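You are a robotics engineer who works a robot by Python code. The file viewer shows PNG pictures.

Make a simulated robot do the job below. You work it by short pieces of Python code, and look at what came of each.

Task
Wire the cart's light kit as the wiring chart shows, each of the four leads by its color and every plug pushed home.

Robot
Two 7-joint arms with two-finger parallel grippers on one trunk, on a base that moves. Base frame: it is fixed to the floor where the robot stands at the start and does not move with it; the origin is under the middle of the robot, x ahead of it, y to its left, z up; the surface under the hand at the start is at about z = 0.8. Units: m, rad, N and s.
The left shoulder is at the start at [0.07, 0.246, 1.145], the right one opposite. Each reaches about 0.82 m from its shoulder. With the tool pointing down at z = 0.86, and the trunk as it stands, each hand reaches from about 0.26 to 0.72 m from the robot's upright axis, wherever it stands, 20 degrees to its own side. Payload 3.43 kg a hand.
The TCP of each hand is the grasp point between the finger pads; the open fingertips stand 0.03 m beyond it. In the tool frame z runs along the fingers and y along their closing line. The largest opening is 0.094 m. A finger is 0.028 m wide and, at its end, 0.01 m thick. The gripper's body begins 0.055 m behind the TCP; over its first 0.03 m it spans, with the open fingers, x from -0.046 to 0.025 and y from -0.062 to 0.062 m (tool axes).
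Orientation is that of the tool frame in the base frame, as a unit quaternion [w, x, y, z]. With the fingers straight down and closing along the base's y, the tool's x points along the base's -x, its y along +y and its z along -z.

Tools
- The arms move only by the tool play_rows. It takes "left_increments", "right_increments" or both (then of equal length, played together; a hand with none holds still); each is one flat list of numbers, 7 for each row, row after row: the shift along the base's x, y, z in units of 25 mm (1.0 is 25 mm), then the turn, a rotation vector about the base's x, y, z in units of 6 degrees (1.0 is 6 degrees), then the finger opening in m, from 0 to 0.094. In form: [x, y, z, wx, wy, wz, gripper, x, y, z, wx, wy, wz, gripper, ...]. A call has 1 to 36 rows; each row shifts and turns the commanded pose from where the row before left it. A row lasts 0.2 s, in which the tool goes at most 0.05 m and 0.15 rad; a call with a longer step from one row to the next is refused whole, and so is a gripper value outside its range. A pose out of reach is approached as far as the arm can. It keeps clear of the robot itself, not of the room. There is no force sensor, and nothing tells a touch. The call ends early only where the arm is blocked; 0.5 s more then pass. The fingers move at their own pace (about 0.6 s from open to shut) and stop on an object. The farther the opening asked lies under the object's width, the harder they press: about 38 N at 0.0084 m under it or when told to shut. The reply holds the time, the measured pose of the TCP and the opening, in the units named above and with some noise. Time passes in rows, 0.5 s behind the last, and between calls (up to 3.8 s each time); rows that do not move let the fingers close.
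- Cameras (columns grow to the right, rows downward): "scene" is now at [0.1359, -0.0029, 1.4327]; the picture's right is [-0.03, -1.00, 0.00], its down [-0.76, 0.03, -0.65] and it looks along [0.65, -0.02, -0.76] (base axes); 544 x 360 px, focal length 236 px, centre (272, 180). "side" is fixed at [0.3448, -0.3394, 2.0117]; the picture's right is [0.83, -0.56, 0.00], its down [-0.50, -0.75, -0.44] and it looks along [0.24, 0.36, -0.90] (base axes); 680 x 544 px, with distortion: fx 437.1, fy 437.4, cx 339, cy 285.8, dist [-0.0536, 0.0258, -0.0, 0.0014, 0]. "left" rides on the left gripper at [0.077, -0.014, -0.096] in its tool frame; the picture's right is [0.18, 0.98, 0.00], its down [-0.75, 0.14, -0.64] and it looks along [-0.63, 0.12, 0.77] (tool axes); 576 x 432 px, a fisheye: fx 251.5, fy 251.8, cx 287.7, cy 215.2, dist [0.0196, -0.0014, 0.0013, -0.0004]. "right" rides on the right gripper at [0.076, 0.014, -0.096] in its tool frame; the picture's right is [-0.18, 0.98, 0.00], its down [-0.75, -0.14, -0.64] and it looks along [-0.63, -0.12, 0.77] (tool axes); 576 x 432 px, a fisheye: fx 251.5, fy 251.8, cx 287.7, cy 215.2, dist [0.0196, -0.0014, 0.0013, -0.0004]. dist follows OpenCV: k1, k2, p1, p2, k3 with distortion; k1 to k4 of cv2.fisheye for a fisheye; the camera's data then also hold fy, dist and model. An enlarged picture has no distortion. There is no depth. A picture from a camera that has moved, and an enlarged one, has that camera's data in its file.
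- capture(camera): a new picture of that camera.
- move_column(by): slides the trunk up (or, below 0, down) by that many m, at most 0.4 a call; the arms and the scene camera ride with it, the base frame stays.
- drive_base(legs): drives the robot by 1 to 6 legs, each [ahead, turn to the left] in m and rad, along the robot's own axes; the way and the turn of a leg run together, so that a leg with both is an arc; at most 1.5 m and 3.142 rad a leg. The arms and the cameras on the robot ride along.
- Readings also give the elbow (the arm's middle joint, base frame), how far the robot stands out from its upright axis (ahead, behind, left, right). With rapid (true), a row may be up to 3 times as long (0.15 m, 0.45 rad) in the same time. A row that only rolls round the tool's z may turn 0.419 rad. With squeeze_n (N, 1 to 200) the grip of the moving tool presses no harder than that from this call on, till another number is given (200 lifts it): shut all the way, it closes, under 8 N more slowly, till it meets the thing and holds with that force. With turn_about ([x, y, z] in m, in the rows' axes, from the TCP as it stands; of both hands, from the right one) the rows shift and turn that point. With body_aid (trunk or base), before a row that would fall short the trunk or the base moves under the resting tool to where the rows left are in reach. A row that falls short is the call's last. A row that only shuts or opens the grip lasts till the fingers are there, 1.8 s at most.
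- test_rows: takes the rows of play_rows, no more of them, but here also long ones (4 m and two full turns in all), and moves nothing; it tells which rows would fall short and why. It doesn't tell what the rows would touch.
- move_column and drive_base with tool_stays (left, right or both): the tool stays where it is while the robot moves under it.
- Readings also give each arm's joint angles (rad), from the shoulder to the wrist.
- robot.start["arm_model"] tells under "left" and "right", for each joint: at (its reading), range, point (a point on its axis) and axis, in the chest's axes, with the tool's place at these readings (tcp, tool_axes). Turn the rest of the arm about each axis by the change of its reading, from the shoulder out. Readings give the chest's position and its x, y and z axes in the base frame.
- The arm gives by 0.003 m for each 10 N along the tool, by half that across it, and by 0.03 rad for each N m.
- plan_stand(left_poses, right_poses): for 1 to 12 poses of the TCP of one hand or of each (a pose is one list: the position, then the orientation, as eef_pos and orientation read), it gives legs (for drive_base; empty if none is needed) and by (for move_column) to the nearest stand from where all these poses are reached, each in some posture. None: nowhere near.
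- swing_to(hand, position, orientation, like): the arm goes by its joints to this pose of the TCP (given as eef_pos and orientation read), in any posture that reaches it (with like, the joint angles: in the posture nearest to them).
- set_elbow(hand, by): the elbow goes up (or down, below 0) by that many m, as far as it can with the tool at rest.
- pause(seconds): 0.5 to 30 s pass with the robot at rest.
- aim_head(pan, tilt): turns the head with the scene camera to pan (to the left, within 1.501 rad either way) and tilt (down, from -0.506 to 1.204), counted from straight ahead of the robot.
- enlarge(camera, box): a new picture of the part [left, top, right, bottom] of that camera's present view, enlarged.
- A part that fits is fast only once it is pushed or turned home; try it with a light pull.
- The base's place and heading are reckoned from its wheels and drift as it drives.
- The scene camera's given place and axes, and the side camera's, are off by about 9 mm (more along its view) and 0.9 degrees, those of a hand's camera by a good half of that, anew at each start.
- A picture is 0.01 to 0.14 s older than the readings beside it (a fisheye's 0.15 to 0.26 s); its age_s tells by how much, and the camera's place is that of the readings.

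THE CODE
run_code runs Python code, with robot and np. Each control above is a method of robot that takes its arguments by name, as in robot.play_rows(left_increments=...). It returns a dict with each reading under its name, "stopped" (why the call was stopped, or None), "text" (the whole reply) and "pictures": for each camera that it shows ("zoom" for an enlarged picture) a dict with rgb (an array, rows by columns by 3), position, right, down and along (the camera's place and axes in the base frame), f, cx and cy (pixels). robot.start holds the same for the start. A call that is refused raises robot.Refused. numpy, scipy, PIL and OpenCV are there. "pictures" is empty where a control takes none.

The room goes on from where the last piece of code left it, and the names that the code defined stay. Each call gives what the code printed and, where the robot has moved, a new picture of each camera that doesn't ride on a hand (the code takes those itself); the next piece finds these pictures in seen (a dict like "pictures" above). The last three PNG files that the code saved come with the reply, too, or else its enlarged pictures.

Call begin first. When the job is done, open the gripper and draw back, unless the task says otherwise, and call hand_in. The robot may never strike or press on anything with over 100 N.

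Request:
begin()

```text
The code runs in /workdir/runs/start0.
time: 0.0
left_eef_pos: [0.4264, 0.2385, 1.1038]
left_orientation: [0.0, 0.0, 1.0, 0.0]
left_finger_gap: 0.0938
left_joint angles: [2.96, 0.574, 0.358, 2.016, -0.225, -1.45, 0.976]
left_elbow: [0.1429, 0.3924, 1.3847]
right_eef_pos: [0.4098, -0.1097, 1.1195]
right_orientation: [0.0, 0.0, 1.0, 0.0]
right_finger_gap: 0.0939
right_joint angles: [2.457, 0.634, 1.1, 1.948, 1.714, 1.749, -2.58]
right_elbow: [0.2361, -0.3949, 1.3295]
trunk travel left (down, up): [-0.725, 0.115]
robot x, y, heading: [0.0014, 0.0002, -0.002]
stands out: [0.485, 0.272, 0.471, 0.469]
chest position: [0.0006, 0.0001, 1.1452]
chest axes: [[1.0, 0.0, -0.0001], [0.0, 1.0, 0.0], [0.0001, 0.0, 1.0]]
head pan, tilt: [-0.033, 0.862]
at 0 s; pictures: scene, side
```

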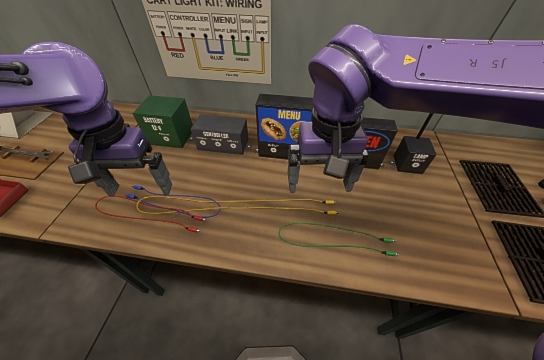

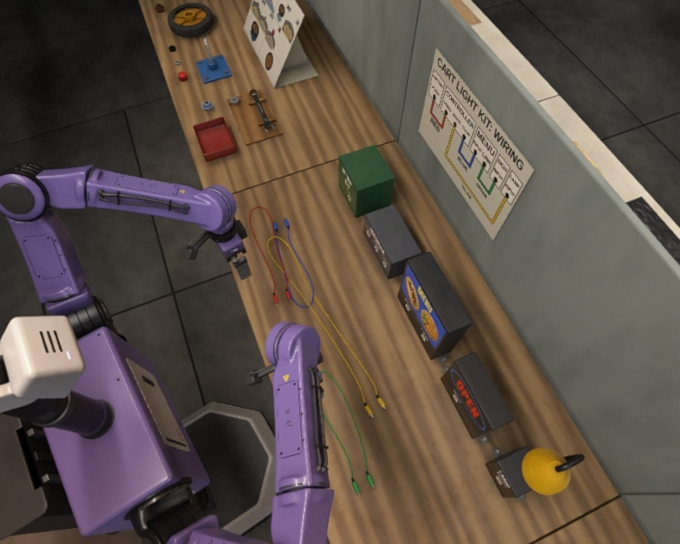

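```python
from PIL import Image
import json
def save(p,name):
    Image.fromarray(np.asarray(p['rgb']).astype(np.uint8)).save(name)
print(robot.start.keys())
print({k:v for k,v in robot.start['pictures']['scene'].items() if k!='rgb'})
a=robot.enlarge(camera='scene',box=[140,0,290,90]); save(a['pictures']['zoom'],'a.png')
a=robot.enlarge(camera='side',box=[400,40,550,250]); save(a['pictures']['zoom'],'b.png')
a=robot.enlarge(camera='scene',box=[125,85,295,175]); save(a['pictures']['zoom'],'c.png')
print(a['text'])
print({k:v for k,v in a['pictures']['zoom'].items() if k!='rgb'})
print(robot.start['arm_model'])
```

```text
dict_keys(['stopped', 'text', 'time', 'left_eef_pos', 'left_orientation', 'left_finger_gap', 'left_joint angles', 'left_elbow', 'right_eef_pos', 'right_orientation', 'right_finger_gap', 'right_joint angles', 'right_elbow', 'trunk travel left (down, up)', 'robot x, y, heading', 'stands out', 'chest position', 'chest axes', 'head pan, tilt', 'pictures', 'arm_model'])
{'position': array([ 0.1359, -0.0029,  1.4327]), 'right': array([-0.0338, -0.9994,  0.    ]), 'down': array([-0.7594,  0.0256, -0.6501]), 'along': array([ 0.6497, -0.022 , -0.7599]), 'f': 236.0, 'cx': 272.0, 'cy': 180.0, 'age_s': 0.047}
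3.20 times; it has an f, cx and cy of its own
{'position': array([ 0.1359, -0.0029,  1.4327]), 'right': array([-0.0338, -0.9994,  0.    ]), 'down': array([-0.7594,  0.0256, -0.6501]), 'along': array([ 0.6497, -0.022 , -0.7599]), 'f': 755.2, 'cx': 470.4, 'cy': 340.0, 'age_s': 0.047}
{'left': {'at': [2.96008, 0.57404, 0.35692, 2.01516, -0.22515, -1.45124, 0.97651], 'range': [[-1.15192, 2.96706], [-0.40143, 2.56563], [-2.56563, 2.56563], [0.03491, 2.51327], [-2.86234, 2.86234], [-2.86234, 2.86234], [-3.00197, 3.00197]], 'point': [[0.0699, 0.177, 0.0001], [0.0699, 0.2462, 0.0001], [0.083, 0.2934, 0.0718], [0.1421, 0.3948, 0.2398], [0.2437, 0.3522, 0.2258], [0.4252, 0.2389, 0.1487], [0.4252, 0.2389, 0.0937]], 'axis': [[0.0, -1.0, 0.0], [-0.9836, 0.0, 0.1804], [-0.1515, -0.543, -0.826], [0.2519, 0.7868, -0.5635], [-0.7979, 0.4983, 0.3392], [-0.7175, -0.4853, 0.4997], [-0.0007, -0.0001, 1.0]], 'slides': [False, False, False, False, False, False, False], 'tcp': [0.4253, 0.2389, -0.0414], 'tool_axes': [[-1.0, -0.0005, -0.0006], [-0.0005, 1.0, 0.0001], [0.0007, 0.0001, -1.0]]}, 'right': {'at': [2.45812, 0.63355, 1.09921, 1.94779, 1.71304, 1.74952, -2.57977], 'range': [[-1.15192, 2.96706], [-0.40143, 2.56563], [-2.56563, 2.56563], [0.03491, 2.51327], [-2.86234, 2.86234], [-2.86234, 2.86234], [-3.00197, 3.00197]], 'point': [[0.0699, -0.1771, 0.0001], [0.0699, -0.2463, 0.0001], [0.1141, -0.2977, 0.0543], [0.2375, -0.3964, 0.1846], [0.3072, -0.3101, 0.1907], [0.4095, -0.1087, 0.1642], [0.4095, -0.1087, 0.1092]], 'axis': [[0.0, -1.0, 0.0], [0.7754, 0.0, -0.6315], [0.5089, -0.592, 0.6249], [-0.521, 0.3661, 0.7711], [0.4498, 0.8855, -0.1165], [-0.4608, 0.7331, -0.5002], [0.0004, 0.0002, -1.0]], 'slides': [False, False, False, False, False, False, False], 'tcp': [0.4096, -0.1087, -0.0258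], 'tool_axes': [[-1.0, 0.0004, -0.0004], [0.0004, 1.0, 0.0002], [0.0004, 0.0002, -1.0]]}}
at 0 s; pictures: a.png, b.png, c.png
```

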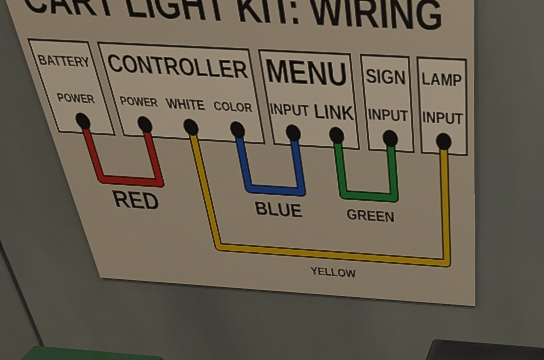

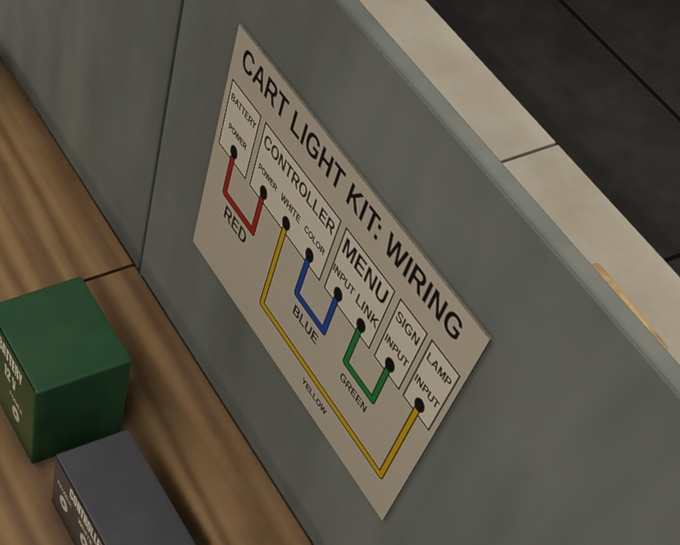

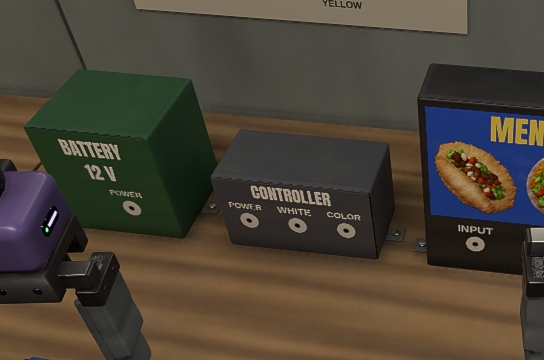

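```python
a=robot.enlarge(camera='scene',box=[85,165,235,255]); save(a['pictures']['zoom'],'a.png')
a=robot.capture(camera='left'); save(a['pictures']['left'],'b.png')
print({k:v for k,v in a['pictures']['left'].items() if k!='rgb'})
a=robot.capture(camera='right'); save(a['pictures']['right'],'c.png')
print({k:v for k,v in a['pictures']['right'].items() if k!='rgb'})
print({k:v for k,v in robot.start['pictures']['side'].items() if k!='rgb'})
```

```text
{'position': array([0.3507, 0.224 , 1.2002]), 'right': array([-0.1832,  0.9831,  0.0022]), 'down': array([0.7545, 0.1391, 0.6415]), 'along': array([ 0.6303,  0.1192, -0.7671]), 'f': 251.5, 'cx': 287.7, 'cy': 215.2, 'fy': 251.8, 'dist': array([ 0.0196, -0.0014,  0.0013, -0.0004]), 'model': 'fisheye', 'age_s': 0.184}
{'position': array([ 0.3329, -0.0954,  1.2147]), 'right': array([1.824e-01, 9.832e-01, 8.000e-04]), 'down': array([ 0.754 , -0.1404,  0.6417]), 'along': array([ 0.6311, -0.1164, -0.7669]), 'f': 251.5, 'cx': 287.7, 'cy': 215.2, 'fy': 251.8, 'dist': array([ 0.0196, -0.0014,  0.0013, -0.0004]), 'model': 'fisheye', 'age_s': 0.177}
{'position': array([ 0.3448, -0.3394,  2.0117]), 'right': array([ 0.8292, -0.559 ,  0.    ]), 'down': array([-0.5025, -0.7453, -0.4383]), 'along': array([ 0.245 ,  0.3634, -0.8988]), 'f': 437.1, 'cx': 339.0, 'cy': 285.8, 'fy': 437.4, 'dist': array([-0.0536,  0.0258, -0.    ,  0.0014,  0.    ]), 'model': 'radial', 'age_s': 0.104}
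at 0 s; pictures: a.png, b.png, c.png
```

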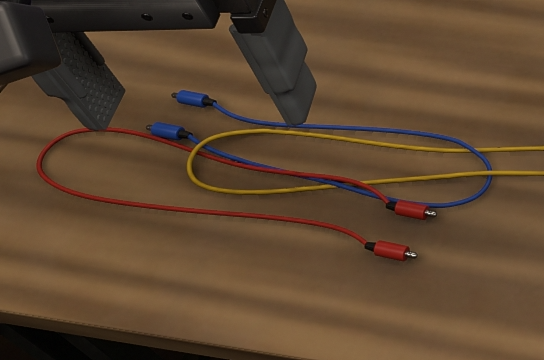

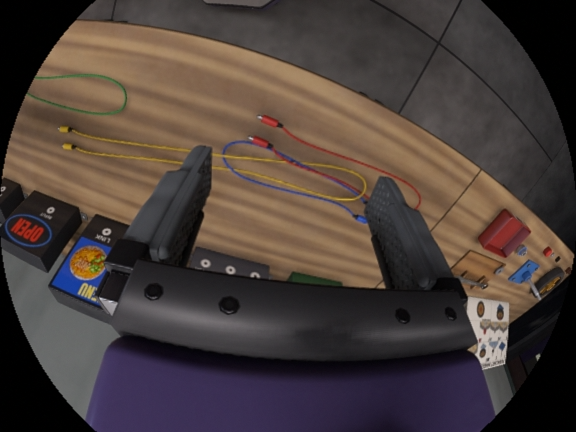

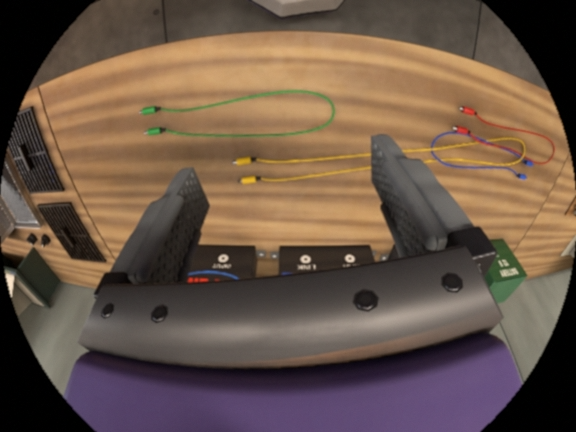

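```python
import cv2
from scipy.spatial.transform import Rotation as Rot
from scipy.optimize import least_squares
np.set_printoptions(precision=4,suppress=True,linewidth=160)
def camR(p): return np.array([p['right'],p['down'],p['along']]).T
def ray(p,u,v):
    fx=p['f']; fy=p.get('fy',fx); m=p.get('model')
    x=(u-p['cx'])/fx; y=(v-p['cy'])/fy
    if m=='fisheye':
        k=p['dist']; td=np.hypot(x,y); t=td
        for _ in range(10): t=td/(1+k[0]*t**2+k[1]*t**4+k[2]*t**6+k[3]*t**8)
        d=np.array([np.sin(t)*x/td,np.sin(t)*y/td,np.cos(t)])
    elif m=='radial':
        q=cv2.undistortPoints(np.array([[[x,y]]],float),np.eye(3),np.array(p['dist']))[0,0]; d=np.array([q[0],q[1],1])
    else: d=np.array([x,y,1.])
    d=camR(p)@d
    return np.array(p['position']),d/np.linalg.norm(d)
def proj(p,X):
    c=camR(p).T@(np.array(X)-p['position']); fx=p['f']; fy=p.get('fy',fx); m=p.get('model')
    if m=='fisheye':
        k=p['dist']; r=np.hypot(c[0],c[1]); t=np.arctan2(r,c[2]); td=t*(1+k[0]*t**2+k[1]*t**4+k[2]*t**6+k[3]*t**8)
        x,y=td*c[0]/r,td*c[1]/r
    elif m=='radial':
        x,y=cv2.projectPoints(c.reshape(1,3),np.zeros(3),np.zeros(3),np.eye(3),np.array(p['dist']))[0][0,0]
    else: x,y=c[0]/c[2],c[1]/c[2]
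    return np.array([p['cx']+fx*x,p['cy']+fy*y])
def onz(p,u,v,z):
    o,d=ray(p,u,v); return o+d*(z-o[2])/d[2]
def tri(rays):
    A=np.zeros((3,3));b=np.zeros(3)
    for o,d in rays:
        M=np.eye(3)-np.outer(d,d);A+=M;b+=M@o
    X=np.linalg.solve(A,b)
    return X,[round(float(np.linalg.norm(np.cross(X-o,d))),4) for o,d in rays]
def zoom(cam,box,name=None):
    a=robot.enlarge(camera=cam,box=[int(round(x)) for x in box]); p=a['pictures']['zoom']
    if name: save(p,name)
    return p
def cap(cam,name=None):
    a=robot.capture(camera=cam); p=a['pictures'][cam]
    if name: save(p,name)
    return p
S0=robot.start['pictures']['scene']; D0=robot.start['pictures']['side']
L0=cap('left');R0=cap('right')
for n,s,d in [('green1',(389,240),(370,481)),('green2',(390,254),(355,486)),('yel1',(329,202),(381,402)),('yel2',(331,213),(369,410)),('red1',(198,218),(288,294)),('red2',(192,229),(275,298)),('blue1',(138,187),(286,225)),('blue2',(131,197),(275,228))]:
    print(n,tri([ray(S0,*s),ray(D0,*d)]))
for n,s,r in [('menuin',(273.5,161),(349,258)),('bat',(166,150),None),('cpow',(203,154),None)]:
    if r: print(n,tri([ray(S0,*s),ray(R0,*r)]))
print(tri([ray(S0,203,154),ray(L0,256,277)]),tri([ray(S0,218,155.5),ray(L0,230,269)]),tri([ray(S0,233,157),ray(L0,205,263)]))
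zoom('left',[215,100,395,235],'a.png')
zoom('right',[180,230,390,290],'b.png')
zoom('scene',[340,115,450,185],'c.png')
print(robot.capture(camera='left').keys())
```

```text
green1 (array([ 0.4325, -0.3515,  0.8043]), [0.0027, 0.0027])
green2 (array([ 0.3934, -0.3405,  0.8009]), [0.0015, 0.0015])
yel1 (array([ 0.5739, -0.2056,  0.8005]), [0.0023, 0.0023])
yel2 (array([ 0.5344, -0.2046,  0.7968]), [0.0018, 0.0018])
red1 (array([0.5299, 0.214 , 0.8   ]), [0.0006, 0.0006])
red2 (array([0.4897, 0.2235, 0.8038]), [0.0, 0.0])
blue1 (array([0.6524, 0.4314, 0.8092]), [0.0022, 0.0022])
blue2 (array([0.6186, 0.448 , 0.7989]), [0.002, 0.002])
menuin (array([ 0.6735, -0.0375,  0.9192]), [0.0196, 0.0196])
(array([0.7583, 0.2272, 0.883 ]), [0.0223, 0.0223]) (array([0.7608, 0.1747, 0.8709]), [0.0204, 0.0204]) (array([0.7575, 0.1215, 0.8665]), [0.0211, 0.0211])
dict_keys(['stopped', 'text', 'taken', 'pictures'])
at 0 s; pictures: a.png, b.png, c.png
```

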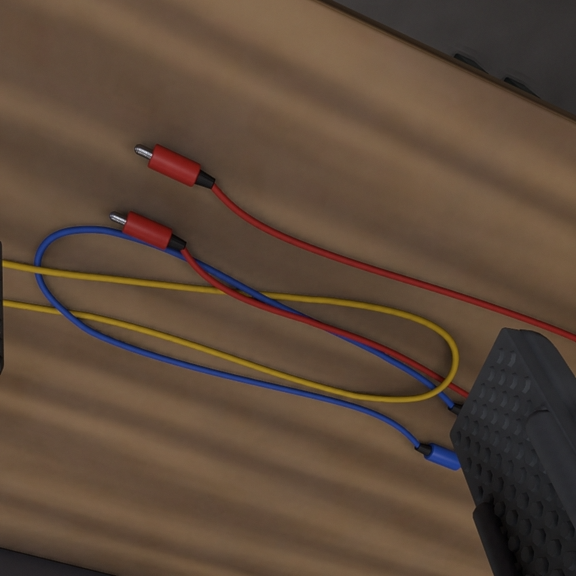

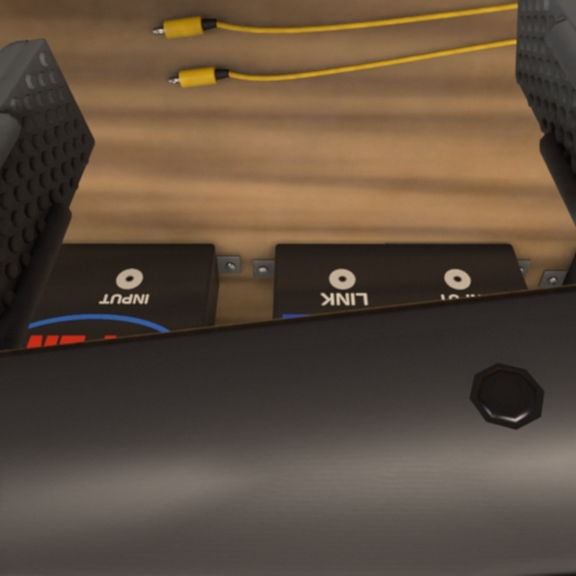

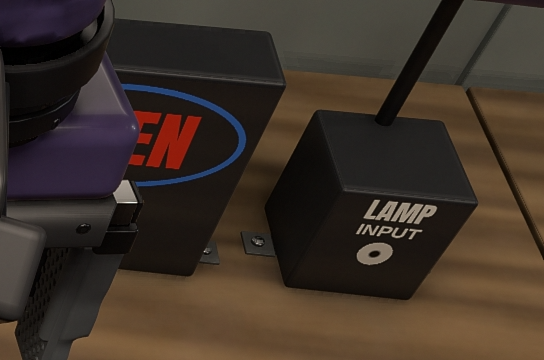

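```python
for n,r in [('g2',(150,110)),('g1',(153,131)),('y2',(243,160)),('y1',(249,180)),('r2',(468,110)),('r1',(462,130))]: print(n,onz(R0,*r,0.805))
for n,r in [('r2',(269,120)),('r1',(260,142)),('y2',(65,129)),('y1',(69,147)),('b1',(362,218))]: print(n,onz(L0,*r,0.805))
for n,s,d in [('green1',(389,240),(370,481)),('green2',(390,254),(355,486)),('yel1',(329,202),(381,402)),('yel2',(331,213),(369,410)),('red1',(198,218),(288,294)),('red2',(192,229),(275,298)),('blue1',(138,187),(286,225)),('blue2',(131,197),(275,228))]:
    print(n,onz(S0,*s,.805),onz(D0,*d,.805))
save(L0,'a.png');save(R0,'b.png')
print({k:v for k,v in L0.items() if k!='rgb'})
```

```text
g2 [ 0.3863 -0.3534  0.805 ]
g1 [ 0.4259 -0.3648  0.805 ]
y2 [ 0.5254 -0.2141  0.805 ]
y1 [ 0.5697 -0.2147  0.805 ]
r2 [0.4779 0.2245 0.805 ]
r1 [0.5195 0.216  0.805 ]
r2 [0.4842 0.2191 0.805 ]
r1 [0.5257 0.2099 0.805 ]
y2 [ 0.5309 -0.2097  0.805 ]
y1 [ 0.5734 -0.2102  0.805 ]
b1 [0.6544 0.4424 0.805 ]
green1 [ 0.4343 -0.3496  0.805 ] [ 0.4303 -0.353   0.805 ]
green2 [ 0.393  -0.3375  0.805 ] [ 0.3919 -0.3413  0.805 ]
yel1 [ 0.5725 -0.2026  0.805 ] [ 0.5716 -0.2078  0.805 ]
yel2 [ 0.5307 -0.2008  0.805 ] [ 0.5319 -0.2069  0.805 ]
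red1 [0.5265 0.2116 0.805 ] [0.5293 0.2123 0.805 ]
red2 [0.4891 0.223  0.805 ] [0.4896 0.223  0.805 ]
blue1 [0.6566 0.4371 0.805 ] [0.6533 0.4315 0.805 ]
blue2 [0.6146 0.446  0.805 ] [0.6172 0.4417 0.805 ]
{'position': array([0.3507, 0.224 , 1.2002]), 'right': array([-0.1832,  0.9831,  0.0022]), 'down': array([0.7545, 0.1391, 0.6415]), 'along': array([ 0.6303,  0.1192, -0.7671]), 'f': 251.5, 'cx': 287.7, 'cy': 215.2, 'fy': 251.8, 'dist': array([ 0.0196, -0.0014,  0.0013, -0.0004]), 'model': 'fisheye', 'age_s': 0.184}
at 0 s; pictures: a.png, b.png
```

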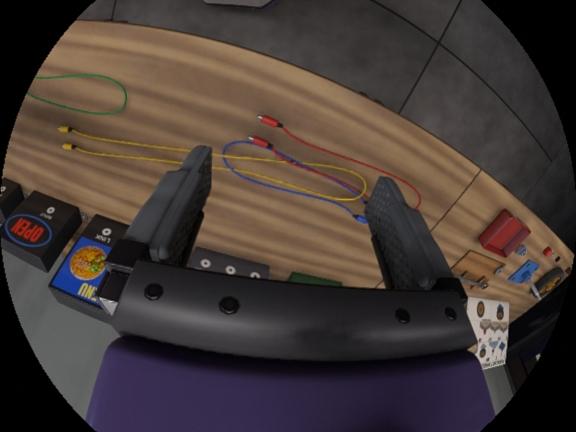

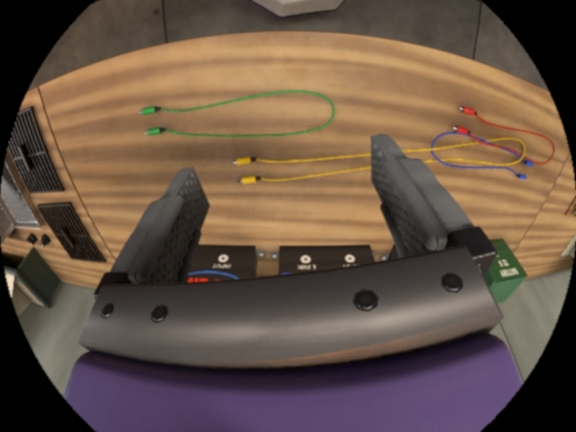

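```python
Z1=zoom('scene',[125,85,295,175]); Z2=zoom('right',[180,230,390,290]); Z3=zoom('scene',[340,115,450,185])
print('cpow',tri([ray(Z1,248,220),ray(L0,256,277)]))
print('cwhite',tri([ray(Z1,297,225),ray(L0,230,269)]))
print('ccol',tri([ray(Z1,346,231),ray(L0,205,263)]))
print('min',tri([ray(Z1,475,244),ray(Z2,457,279)]))
print('link',tri([ray(L0,107,231),ray(Z2,342,279)]))
print('sign',tri([ray(L0,51,210),ray(Z2,129,279)]))
print('lamp',tri([ray(L0,3,190),ray(Z3,375,253)]))
print('bat base',onz(Z1,183,238,.8),onz(Z1,88,226,.8))
print('ctrl base',onz(Z1,231,244,.8),onz(Z1,375,257,.8))
print('menu base',onz(Z1,427,263,.8))
print('lamp base',onz(Z3,285,286,.8),onz(Z3,411,298,.8))
def q2R(q): return Rot.from_quat([q[1],q[2],q[3],q[0]]).as_matrix()
def R2q(R):
    q=Rot.from_matrix(R).as_quat(); return [float(q[3]),float(q[0]),float(q[1]),float(q[2])]
state=dict(robot.start)
def upd(r):
    for k,v in r.items():
        if k not in('pictures',): state[k]=v
    return r
def pose(h): return np.array(state[h+'_eef_pos']),q2R(state[h+'_orientation'])
for h in ['left','right']:
    print(pose(h))
```

```text
cpow (array([0.8376, 0.2387, 0.8464]), [0.0034, 0.0034])
cwhite (array([0.8202, 0.1774, 0.849 ]), [0.001, 0.001])
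ccol (array([0.8076, 0.1193, 0.8507]), [0.0022, 0.0022])
min (array([ 0.7931, -0.0319,  0.8405]), [0.0036, 0.0036])
link (array([ 0.7741, -0.1352,  0.8421]), [0.0021, 0.0021])
sign (array([ 0.7453, -0.3268,  0.8371]), [0.0016, 0.0016])
lamp (array([ 0.6906, -0.5189,  0.8487]), [0.0022, 0.0022])
bat base [0.8562 0.3312 0.8   ] [0.883  0.4562 0.8   ]
ctrl base [0.843  0.2695 0.8   ] [0.8136 0.0903 0.8   ]
menu base [0.8009 0.027  0.8   ]
lamp base [ 0.7024 -0.4798  0.8   ] [ 0.6876 -0.5672  0.8   ]
(array([0.4264, 0.2385, 1.1038]), array([[-1.,  0.,  0.],
       [ 0.,  1.,  0.],
       [ 0.,  0., -1.]]))
(array([ 0.4098, -0.1097,  1.1195]), array([[-1.,  0.,  0.],
       [ 0.,  1.,  0.],
       [ 0.,  0., -1.]]))
at 0 s; pictures: 014_zoom.png, 015_zoom.png, 016_zoom.png
```

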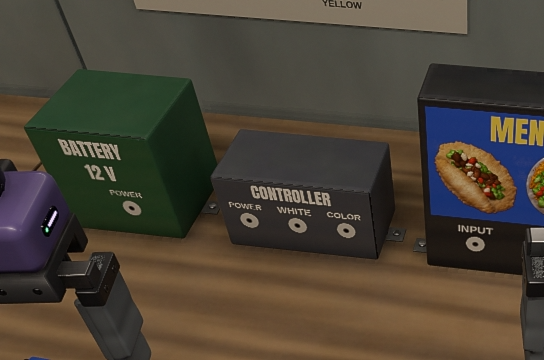

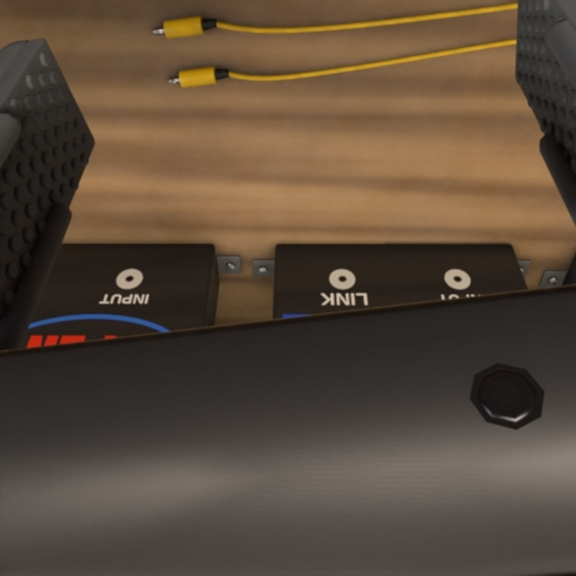

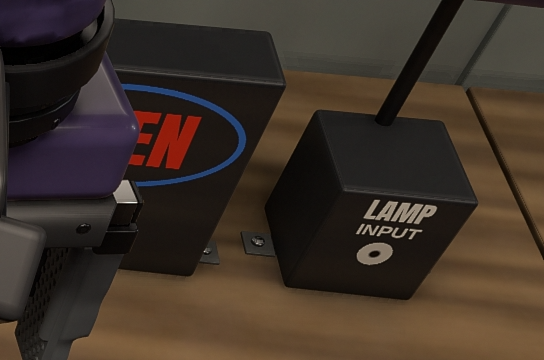

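```python
print('edge',onz(S0,0,232,.8),onz(S0,270,279,.8),onz(S0,544,323,.8))
r=upd(robot.aim_head(pan=0,tilt=1.2)); print(r['text'])
zoom('side',[0,270,340,544],'b.png')
```

```text
edge [0.5011 0.7926 0.8   ] [ 0.339  -0.0046  0.8   ] [ 0.2185 -0.6381  0.8   ]
time: 1.2
left_eef_pos: [0.4264, 0.2385, 1.1038]
left_orientation: [0.0, 0.0, 1.0, 0.0]
left_finger_gap: 0.0938
left_joint angles: [2.96, 0.574, 0.358, 2.016, -0.225, -1.45, 0.977]
left_elbow: [0.1429, 0.3924, 1.3847]
right_eef_pos: [0.4099, -0.1097, 1.1195]
right_orientation: [0.0, 0.0, 1.0, 0.0]
right_finger_gap: 0.0939
right_joint angles: [2.457, 0.634, 1.1, 1.948, 1.714, 1.749, -2.58]
right_elbow: [0.2361, -0.3949, 1.3295]
trunk travel left (down, up): [-0.725, 0.115]
robot x, y, heading: [0.0014, 0.0002, -0.002]
stands out: [0.485, 0.272, 0.471, 0.469]
chest position: [0.0007, 0.0001, 1.1452]
chest axes: [[1.0, 0.0, -0.0001], [0.0, 1.0, 0.0], [0.0001, 0.0, 1.0]]
head pan, tilt: [0.002, 1.199]
at 1 s; pictures: scene, side, b.png
```

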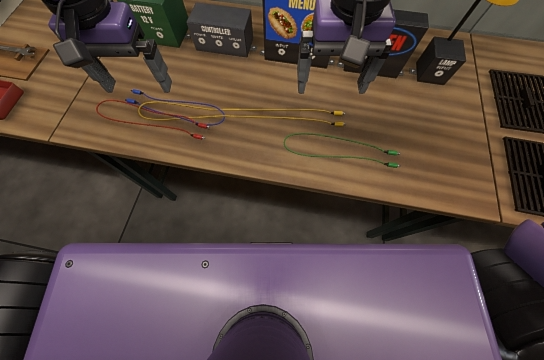

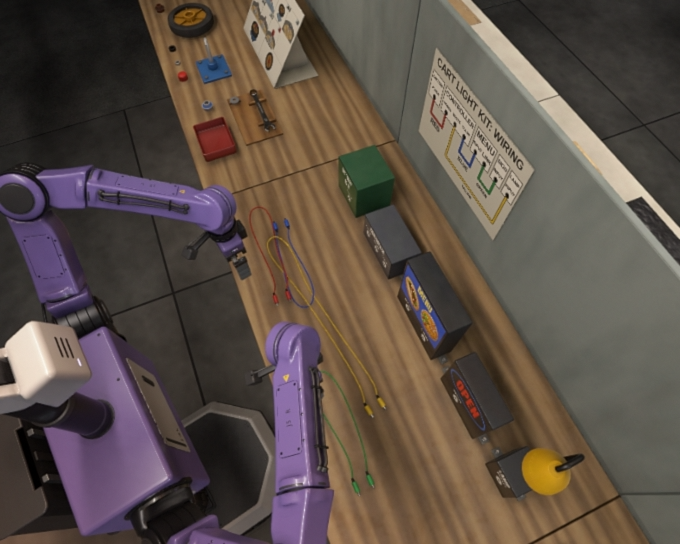

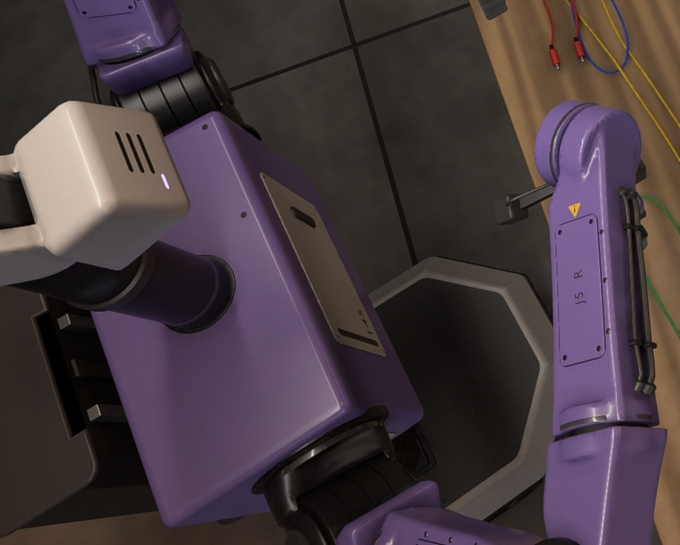

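```python
r=upd(robot.drive_base(legs=[[0.11,0],[0,-0.19]])); print(r['text'])
r=upd(robot.aim_head(pan=0,tilt=0.9))
```

```text
time: 3.8
left_eef_pos: [0.5693, 0.1562, 1.1036]
left_orientation: [0.0, 0.092, 0.996, 0.0]
left_finger_gap: 0.0938
left_joint angles: [2.962, 0.574, 0.356, 2.016, -0.225, -1.45, 0.976]
left_elbow: [0.3214, 0.3609, 1.3859]
right_eef_pos: [0.4907, -0.1816, 1.1195]
right_orientation: [0.0, 0.093, 0.996, 0.0]
right_finger_gap: 0.0939
right_joint angles: [2.459, 0.634, 1.1, 1.948, 1.714, 1.751, -2.58]
right_elbow: [0.2679, -0.4333, 1.3282]
trunk travel left (down, up): [-0.725, 0.115]
robot x, y, heading: [0.1086, -0.0022, -0.189]
stands out: [0.485, 0.272, 0.471, 0.469]
chest position: [0.108, 0.0005, 1.1449]
chest axes: [[0.9827, -0.1851, -0.0002], [0.1851, 0.9827, -0.0005], [0.0003, 0.0005, 1.0]]
head pan, tilt: [0.002, 1.199]
at 5 s; pictures: scene, side
```

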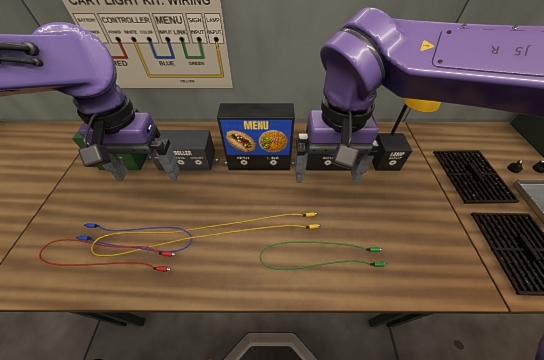

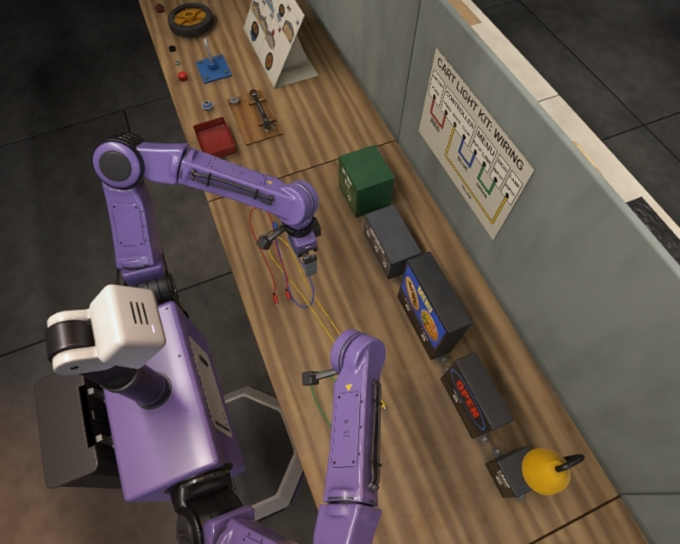

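```python
PSI=-0.19
def dirv(psi): return np.array([np.cos(psi),np.sin(psi),0.])
N=dirv(PSI); T=dirv(PSI+np.pi/2); UP=np.array([0,0,1.])
def W(n,t,z): return n*N+t*T+z*UP
def toW(X): return np.array([X@N,X@T,X[2]])
def ori(psi,th,flip=False):
    d=dirv(psi); z=np.sin(th)*d-np.cos(th)*UP; x=-np.cos(th)*d-np.sin(th)*UP
    if flip: x=-x
    return np.array([x,np.cross(z,x),z]).T
cmd={h:list(pose(h)) for h in('left','right')}
grip={'left':0.094,'right':0.094}
def mkrows(p0,R0,p1,R1,g,step=0.03,rstep=0.12,nmin=1):
    dp=np.array(p1)-p0; rv=Rot.from_matrix(R1@R0.T).as_rotvec()
    n=max(nmin,int(np.ceil(np.linalg.norm(dp)/step-1e-9)),int(np.ceil(np.linalg.norm(rv)/rstep-1e-9)))
    return [list(dp/n/0.025)+list(rv/n/np.radians(6))+[g]]*n
def flat(rows): return [float(x) for r in rows for x in r]
def resync(h): cmd[h]=list(pose(h))
def err(h):
    p,R=pose(h); return p-cmd[h][0],Rot.from_matrix(R@cmd[h][1].T).as_rotvec()
def path(h,wps,g=None,step=0.03,rstep=0.12,test=False,quiet=False,**kw):
    if g is None: g=grip[h]
    p0,R0=cmd[h]; rows=[]
    for p1,R1 in wps:
        if R1 is None: R1=R0
        if p1 is None: p1=p0
        rows+=mkrows(p0,R0,p1,R1,g,step,rstep); p0,R0=np.array(p1),R1
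    if test:
        if len(rows)>36:
            return path(h,wps,g,step*1.4,rstep*1.4,test=True)
        r=robot.test_rows(**{h+'_increments':flat(rows)}); print('TEST',h,r['text']); return r
    for i in range(0,len(rows),36):
        r=upd(robot.play_rows(**{h+'_increments':flat(rows[i:i+36])},**kw))
        if r['stopped']:
            print('STOPPED',r['stopped']); print(r['text']); grip[h]=g; resync(h); raise RuntimeError('stopped')
    cmd[h]=[p0,R0]; grip[h]=g
    e=err(h)
    if not quiet: print(h,'at',toW(pose(h)[0]),'err mm',toW(e[0])*1000,'deg',np.degrees(toW(e[1])),'gap',state[h+'_finger_gap'],'q',state[h+'_joint angles'],'chest z',state['chest position'][2])
    return r
def go(h,p=None,R=None,**kw): return path(h,[(p,R)],**kw)
TH=np.radians(25)
go('left',W(0.58,0.33,0.95),ori(PSI,TH),test=True)
go('right',W(0.58,-0.1,0.95),ori(PSI,TH),test=True)
print(toW(cmd['left'][0]),toW(cmd['right'][0]))
```

```text
TEST left every row is in reach
TEST right every row is in reach
[0.5296 0.2604 1.1037] [ 0.5161 -0.0862  1.1195]
at 5 s; pictures: scene, side
```

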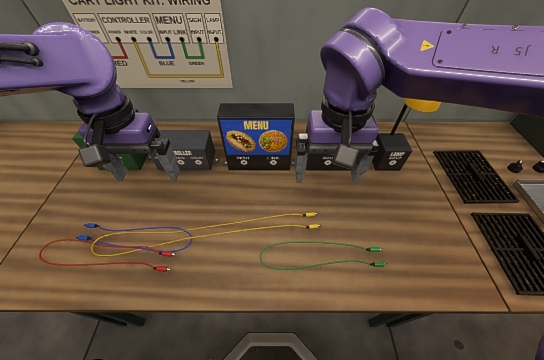

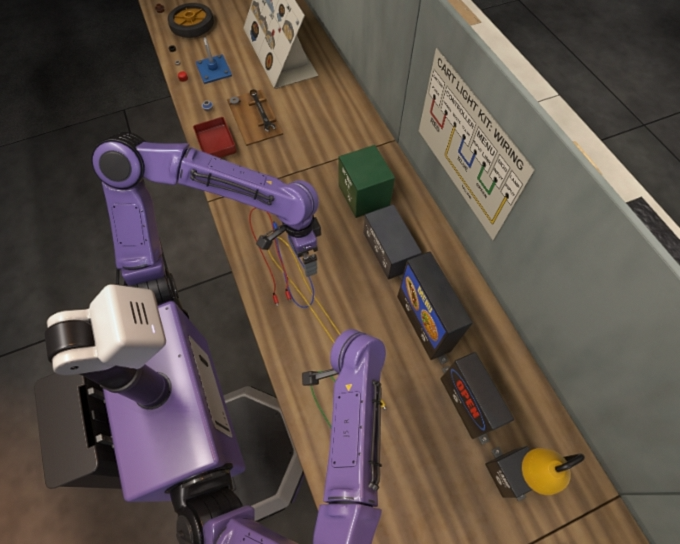

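```python
go('left',W(0.60,0.33,0.95),ori(PSI,TH))
go('right',W(0.60,-0.1,0.95),ori(PSI,TH))
L=cap('left','a.png');R=cap('right','b.png')
```

```text
left at [0.5995 0.3322 0.949 ] err mm [-0.5494  2.1896 -1.    ] deg [ 0.0883  0.0632 -0.1418] gap 0.0938 q [2.731, 0.618, 0.049, 2.147, -1.307, -0.506, 1.087] chest z 1.1447
right at [ 0.5985 -0.0991  0.9493] err mm [-1.5226  0.9452 -0.7   ] deg [-0.1698  0.151  -0.0822] gap 0.0939 q [2.187, 0.602, 0.866, 2.087, 1.082, 1.15, -1.967] chest z 1.1448
at 9 s; pictures: scene, side, a.png, b.png
```

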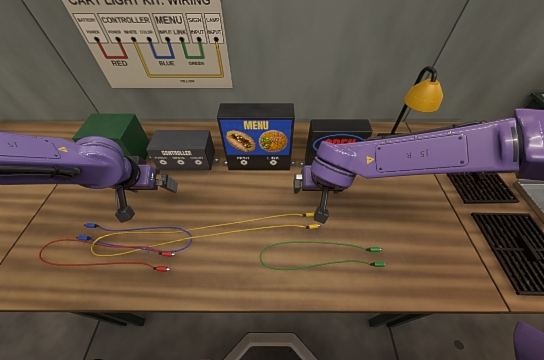

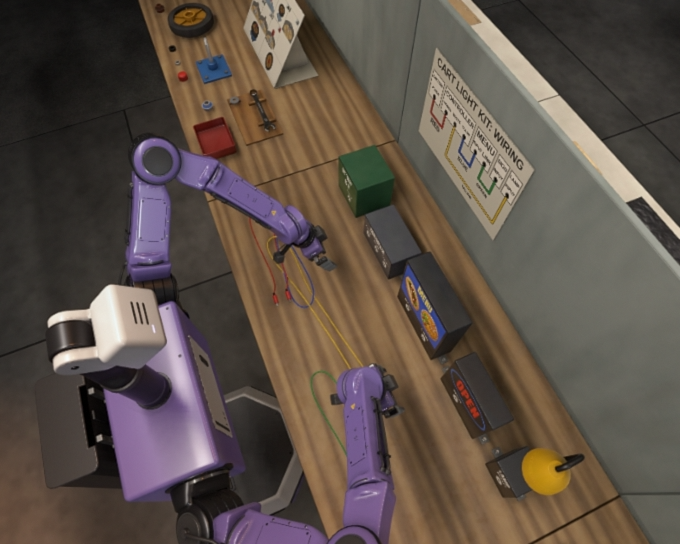

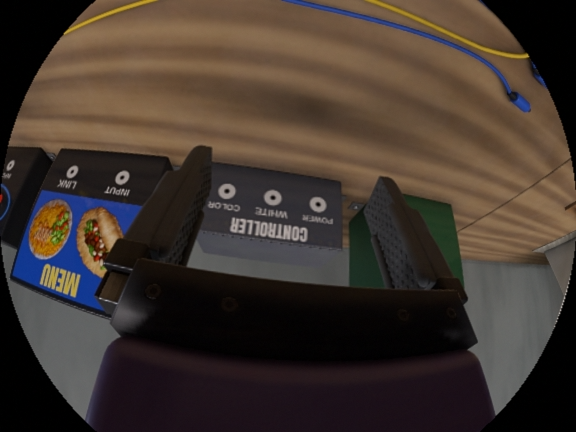

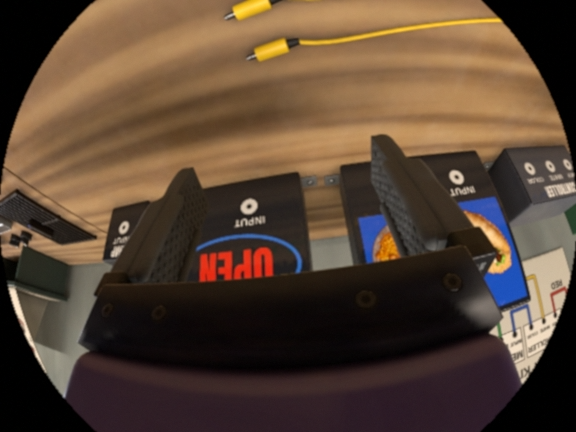

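```python
SOCK={'bat':W(0.785,0.545,0.845),'cpow':W(0.78,0.394,0.845),'cwhite':W(0.775,0.331,0.845),'ccol':W(0.775,0.271,0.845),'min':W(0.785,0.12,0.842),'link':W(0.785,0.015,0.842),'sign':W(0.793,-0.179,0.84),'lamp':W(0.777,-0.378,0.845)}
def ringfit(p,uv,rad):
    img=np.asarray(p['rgb']).astype(np.float32); g=cv2.GaussianBlur(img.min(2),(0,0),1.2)
    H,Wd=g.shape; yy,xx=np.mgrid[:H,:Wd]; m=np.hypot(xx-uv[0],yy-uv[1])<3.0*rad
    if m.sum()<50: return None
    lo,hi=np.percentile(g[m],25),np.percentile(g[m],98)
    b=(g>(lo+hi)/2).astype(np.uint8)
    cs,hier=cv2.findContours(b,cv2.RETR_CCOMP,cv2.CHAIN_APPROX_NONE)
    best=None
    for c,hh in zip(cs,hier[0]):
        if hh[3]>=0 or hh[2]<0 or len(c)<30: continue
        e=cv2.fitEllipse(c); (cx,cy),(a,bb),ang=e
        if not(0.6*rad<max(a,bb)/2<1.5*rad): continue
        th=np.radians(ang); P=c[:,0,:]-[cx,cy]; u=P@[np.cos(th),np.sin(th)]/(a/2); v=P@[-np.sin(th),np.cos(th)]/(bb/2)
        res=np.std(np.hypot(u,v))
        d=np.hypot(cx-uv[0],cy-uv[1])
        if res<0.025 and d<3*rad and (best is None or d<best[0]): best=(d,e,res)
    return best
def zoomat(cam,P,X,half=0.03,name=None,minpx=48):
    uv=proj(P,X); d=np.linalg.norm(X-P['position']); s=max(minpx,half/d*P['f'])
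    H,Wd=P['rgb'].shape[:2]
    box=[max(0,uv[0]-s),max(0,uv[1]-s*H/Wd),min(Wd,uv[0]+s),min(H,uv[1]+s*H/Wd)]
    return zoom(cam,box,name)
Z=zoomat('left',L,SOCK['cwhite'],name='a.png')
print({k:v for k,v in Z.items() if k!='rgb'},Z['rgb'].shape)
uv=proj(Z,SOCK['cwhite']); print(uv); d=np.linalg.norm(SOCK['cwhite']-Z['position'])
print(ringfit(Z,uv,0.009/d*Z['f']),d)
Z=zoomat('right',R,SOCK['min'],name='b.png')
print({k:v for k,v in Z.items() if k!='rgb'},Z['rgb'].shape)
uv=proj(Z,SOCK['min']); print(uv); d=np.linalg.norm(SOCK['min']-Z['position'])
print(ringfit(Z,uv,0.009/d*Z['f']),d)
Z=zoom('right',[215,0,315,75],'c.png')
```

```text
{'position': array([0.5409, 0.2188, 1.0057]), 'right': array([ 0.0236,  0.9967, -0.0775]), 'down': array([0.4305, 0.0598, 0.9006]), 'along': array([ 0.9023, -0.0546, -0.4276]), 'f': 1463.8, 'cx': 384.1, 'cy': 404.1, 'age_s': 0.167} (576, 576, 3)
[290.4009 289.8621]
(np.float64(15.04462306655741), ((297.59344482421875, 303.07598876953125), (87.24058532714844, 100.31427001953125), 103.5350570678711), np.float64(0.006393510278041125)) 0.3276188523227228
{'position': array([ 0.4645, -0.1757,  1.0041]), 'right': array([0.3502, 0.9336, 0.0752]), 'down': array([ 0.3826, -0.2159,  0.8983]), 'along': array([ 0.8549, -0.2859, -0.4329]), 'f': 888.3, 'cx': -445.4, 'cy': 456.3, 'age_s': 0.194} (576, 576, 3)
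[238.6844 309.862 ]
None 0.3945243454227837
at 9 s; pictures: a.png, b.png, c.png
```

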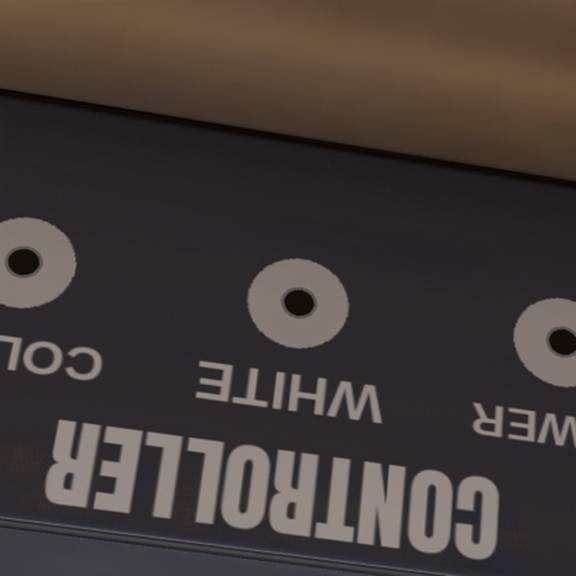

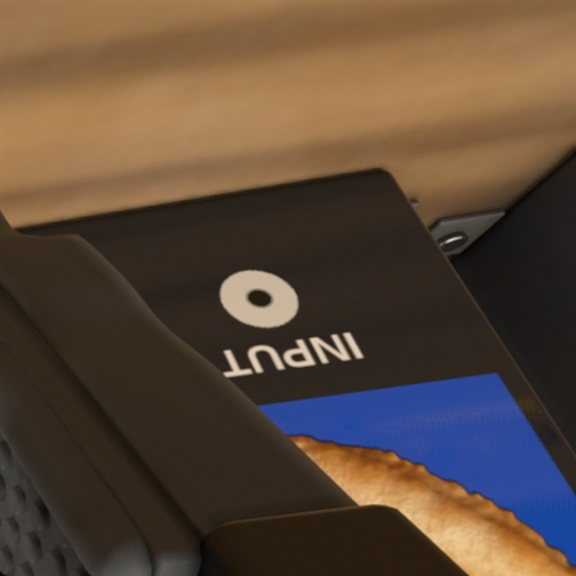

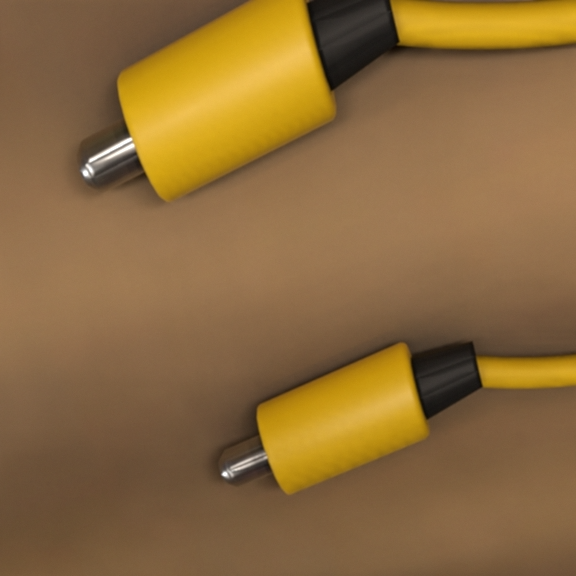

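```python
def ringfit2(p,X,nrm=None):
    nrm=N if nrm is None else nrm
    tt=np.cross(UP,nrm)
    uv=proj(p,X); rad=np.linalg.norm(proj(p,X+0.011*tt)-uv); rad=max(rad,np.linalg.norm(proj(p,X+0.011*UP)-uv))
    img=np.asarray(p['rgb']).astype(np.float32); g=cv2.GaussianBlur(img.min(2),(0,0),1.0)
    H,Wd=g.shape; yy,xx=np.mgrid[:H,:Wd]; m=np.hypot(xx-uv[0],yy-uv[1])<2.2*rad
    if m.sum()<50: return None
    lo,hi=np.percentile(g[m],25),np.percentile(g[m],96)
    b=(g>(lo+hi)/2).astype(np.uint8)
    cs,hier=cv2.findContours(b,cv2.RETR_CCOMP,cv2.CHAIN_APPROX_NONE)
    if hier is None: return None
    best=None; Rm=camR(p); o=p['position']
    for c,hh in zip(cs,hier[0]):
        if hh[3]>=0 or hh[2]<0 or len(c)<30: continue
        c=c[:,0,:].astype(float)+0.5
        D=np.c_[(c[:,0]-p['cx'])/p['f'],(c[:,1]-p['cy'])/p['f'],np.ones(len(c))]@Rm.T
        P=o+D*(((X-o)@nrm)/(D@nrm))[:,None]
        a=(P-X)@tt; bb=(P-X)@UP
        s=np.linalg.lstsq(np.c_[2*a,2*bb,np.ones(len(a))],a*a+bb*bb,rcond=None)[0]
        r=np.sqrt(s[2]+s[0]**2+s[1]**2); res=np.std(np.hypot(a-s[0],bb-s[1]))
        d=np.hypot(s[0],s[1])
        if 0.009<r<0.013 and res<0.00045 and d<0.028 and (best is None or d<best[0]): best=(d,X+s[0]*tt+s[1]*UP,r,res)
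    return best
OBS=[]
def settle(s=0.5): return upd(robot.pause(seconds=s))
def observe(h,names=None,store=True):
    P=cap(h); p,Rt=pose(h); out={}
    for n in (names or SOCK):
        X=SOCK[n]; uv=proj(P,X); v=X-P['position']
        if np.degrees(np.arccos(v@P['along']/np.linalg.norm(v)))>52 or not(40<uv[0]<536 and 30<uv[1]<285) or np.linalg.norm(v)>0.55: continue
        try: Z=zoomat(h,P,X)
        except robot.Refused as e: print(n,e); continue
        f=ringfit2(Z,X)
        if f is None: continue
        dc=camR(P).T@(f[1]-P['position']); dc/=np.linalg.norm(dc)
        out[n]=(np.round(toW(f[1]),4),round(f[2],4))
        if store: OBS.append(dict(h=h,n=n,p=p,R=Rt,dc=dc,cp=np.array(P['position']),cR=camR(P),r=f[2],X=f[1],t=state['time']))
    print(h,{k:(list(map(float,v[0])),float(v[1])) for k,v in out.items()})
    return P
settle(); observe('left'); observe('right')
for h in ('left','right'):
    P=cap(h);p,Rt=pose(h); print(h,Rt.T@(P['position']-p),Rt.T@camR(P))
Image.new('RGB',(8,8)).save('a.png')
```

```text
left {'cpow': ([0.78, 0.3949, 0.8451], 0.0113), 'cwhite': ([0.775, 0.3331, 0.8479], 0.0111), 'ccol': ([0.775, 0.2731, 0.8481], 0.011), 'min': ([0.785, 0.1108, 0.8427], 0.0113), 'link': ([0.785, 0.0075, 0.8429], 0.0113)}
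right {'min': ([0.785, 0.1284, 0.8386], 0.0118), 'sign': ([0.793, -0.1791, 0.835], 0.0121), 'lamp': ([0.777, -0.401, 0.8446], 0.0113)}
left [ 0.076  -0.0152 -0.0973] [[ 0.1847 -0.7514 -0.6335]
 [ 0.9828  0.1407  0.1197]
 [-0.0007 -0.6447  0.7644]]
right [ 0.0761  0.0139 -0.0955] [[-0.1837 -0.7546 -0.6299]
 [ 0.9829 -0.142  -0.1166]
 [-0.0014 -0.6407  0.7678]]
at 9 s; pictures: scene, side, a.png
```

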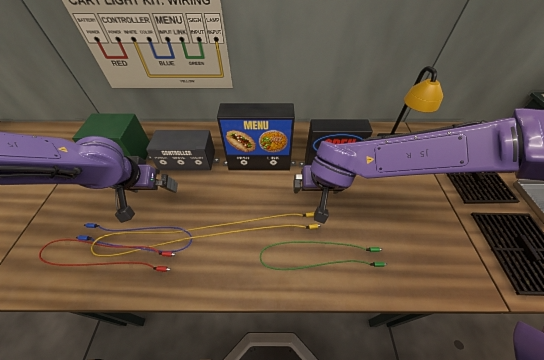

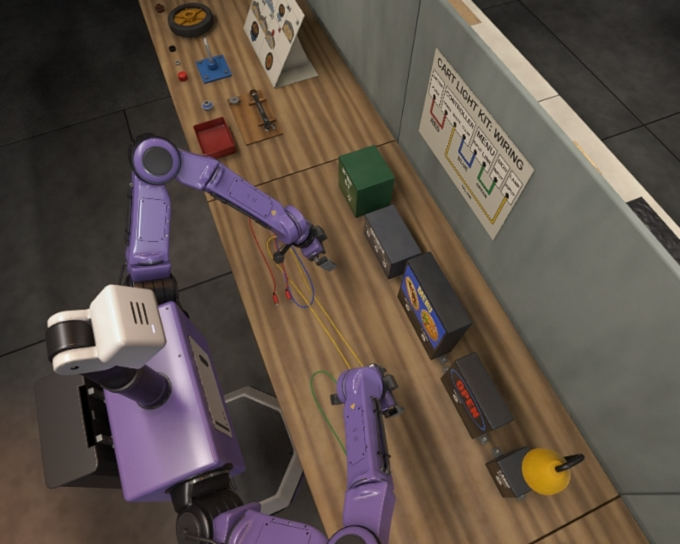

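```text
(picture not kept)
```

```python
S=seen['scene'];D=seen['side']
X,e=tri([ray(S,424,100),ray(D,546,471)]);print('shade',toW(X),e)
X,e=tri([ray(S,219,116),ray(D,407,261)]);print('menu top front left',toW(X),e)
for (n_,t_,z_,dy,th) in [(0.68,0.33,0.90,0,25),(0.68,0.45,0.90,0,25),(0.68,0.54,0.90,0,25),(0.66,0.50,0.92,-30,20),(0.64,0.40,0.95,25,5),(0.66,0.28,0.93,35,20),(0.68,0.24,0.90,0,25),(0.68,0.13,0.90,0,25),(0.65,0.2,0.93,-30,10),(0.60,0.3,0.93,0,40)]:
    go('left',W(n_,t_,z_),ori(PSI+np.radians(dy),np.radians(th)))
    settle(); observe('left')
```

```text
shade [ 0.8086 -0.3909  1.0598] [0.0015, 0.0015]
menu top front left [0.7802 0.1699 1.0276] [0.0, 0.0]
left at [0.6802 0.332  0.8993] err mm [ 0.232   2.0432 -0.7   ] deg [-0.0337  0.1639 -0.1689] gap 0.0938 q [2.354, 0.585, 0.239, 1.799, -1.248, -0.492, 0.991] chest z 1.1449
left {'bat': ([0.785, 0.5561, 0.8421], 0.0117), 'cpow': ([0.78, 0.395, 0.8448], 0.0114), 'cwhite': ([0.775, 0.3328, 0.8475], 0.0111), 'min': ([0.785, 0.108, 0.8425], 0.0115)}
left at [0.6775 0.4505 0.8993] err mm [-2.4813  0.4618 -0.7   ] deg [-0.1109 -0.2056 -0.1972] gap 0.0938 q [2.381, 0.922, 0.225, 1.658, -1.114, -0.62, 0.555] chest z 1.1443
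left {'ccol': ([0.775, 0.2718, 0.8472], 0.0111)}
left at [0.6811 0.5408 0.8982] err mm [ 1.1284  0.7687 -1.8   ] deg [-0.1344  0.0419 -0.1912] gap 0.0938 q [2.306, 1.079, 0.304, 1.431, -0.929, -0.735, 0.206] chest z 1.1443
left {'bat': ([0.785, 0.5442, 0.8421], 0.0117), 'cpow': ([0.78, 0.3895, 0.8451], 0.0114), 'cwhite': ([0.775, 0.3328, 0.8478], 0.011)}
left at [0.6604 0.501  0.9192] err mm [ 0.3595  1.0312 -0.8   ] deg [-0.0429 -0.0214  0.0009] gap 0.0938 q [2.304, 1.154, 0.456, 1.45, -0.749, -1.04, -0.278] chest z 1.1439
left {'cpow': ([0.78, 0.3915, 0.8452], 0.0112), 'min': ([0.785, 0.104, 0.8427], 0.0113)}
left at [0.6403 0.402  0.9496] err mm [ 0.3088  1.9616 -0.4   ] deg [-0.0802 -0.229  -0.2125] gap 0.0938 q [2.466, 0.703, 0.225, 1.649, -0.627, -1.087, 1.03] chest z 1.145
left {'bat': ([0.785, 0.5517, 0.8391], 0.0117), 'ccol': ([0.775, 0.2709, 0.8497], 0.011)}
left at [0.6606 0.2805 0.9278] err mm [ 0.6113  0.5103 -2.2   ] deg [0.2868 0.0973 0.0863] gap 0.0938 q [2.431, 0.211, 0.218, 1.801, -0.838, -0.693, 1.623] chest z 1.1447
left {'bat': ([0.785, 0.5655, 0.8378], 0.0119), 'cpow': ([0.78, 0.3984, 0.8421], 0.0116), 'cwhite': ([0.775, 0.3323, 0.8462], 0.0113)}
left at [0.6796 0.2413 0.8989] err mm [-0.4393  1.2832 -1.1   ] deg [ 0.053   0.1722 -0.0328] gap 0.0938 q [2.328, 0.3, 0.288, 1.813, -1.237, -0.436, 1.246] chest z 1.1462
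left {'bat': ([0.785, 0.5604, 0.8428], 0.0117), 'ccol': ([0.775, 0.2719, 0.8488], 0.011), 'link': ([0.785, 0.0076, 0.8445], 0.0115)}
left at [0.681  0.1301 0.9   ] err mm [0.9935 0.0521 0.    ] deg [ 0.1609 -0.0423  0.108 ] gap 0.0938 q [2.274, 0.052, 0.433, 1.721, -1.131, -0.524, 1.435] chest z 1.1457
left {'cpow': ([0.78, 0.4012, 0.8466], 0.0114), 'cwhite': ([0.775, 0.3337, 0.8492], 0.0111), 'min': ([0.785, 0.1178, 0.8441], 0.0115)}
left at [0.6494 0.2013 0.9301] err mm [-0.6242  1.2623  0.1   ] deg [ 0.0432 -0.0505 -0.0184] gap 0.0938 q [2.22, 0.543, 0.642, 1.735, -0.822, -0.984, 0.534] chest z 1.1459
left {'cpow': ([0.78, 0.3965, 0.8475], 0.0112), 'cwhite': ([0.775, 0.3331, 0.8514], 0.011), 'min': ([0.785, 0.1152, 0.8442], 0.0113)}
left at [0.6024 0.3015 0.929 ] err mm [ 2.4008  1.4944 -1.    ] deg [-0.0534  0.2845 -0.118 ] gap 0.0938 q [2.576, 0.881, 0.197, 2.288, -2.183, -0.749, 1.866] chest z 1.145
left {'bat': ([0.785, 0.5546, 0.8425], 0.0115), 'cpow': ([0.78, 0.3954, 0.8445], 0.0114), 'cwhite': ([0.775, 0.3329, 0.8464], 0.0112), 'ccol': ([0.775, 0.2726, 0.8465], 0.0111), 'min': ([0.785, 0.1111, 0.843], 0.0114), 'link': ([0.785, 0.0075, 0.8431], 0.0114)}
at 30 s; pictures: scene, side, 125_zoom.png, 126_zoom.png, 127_zoom.png
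```

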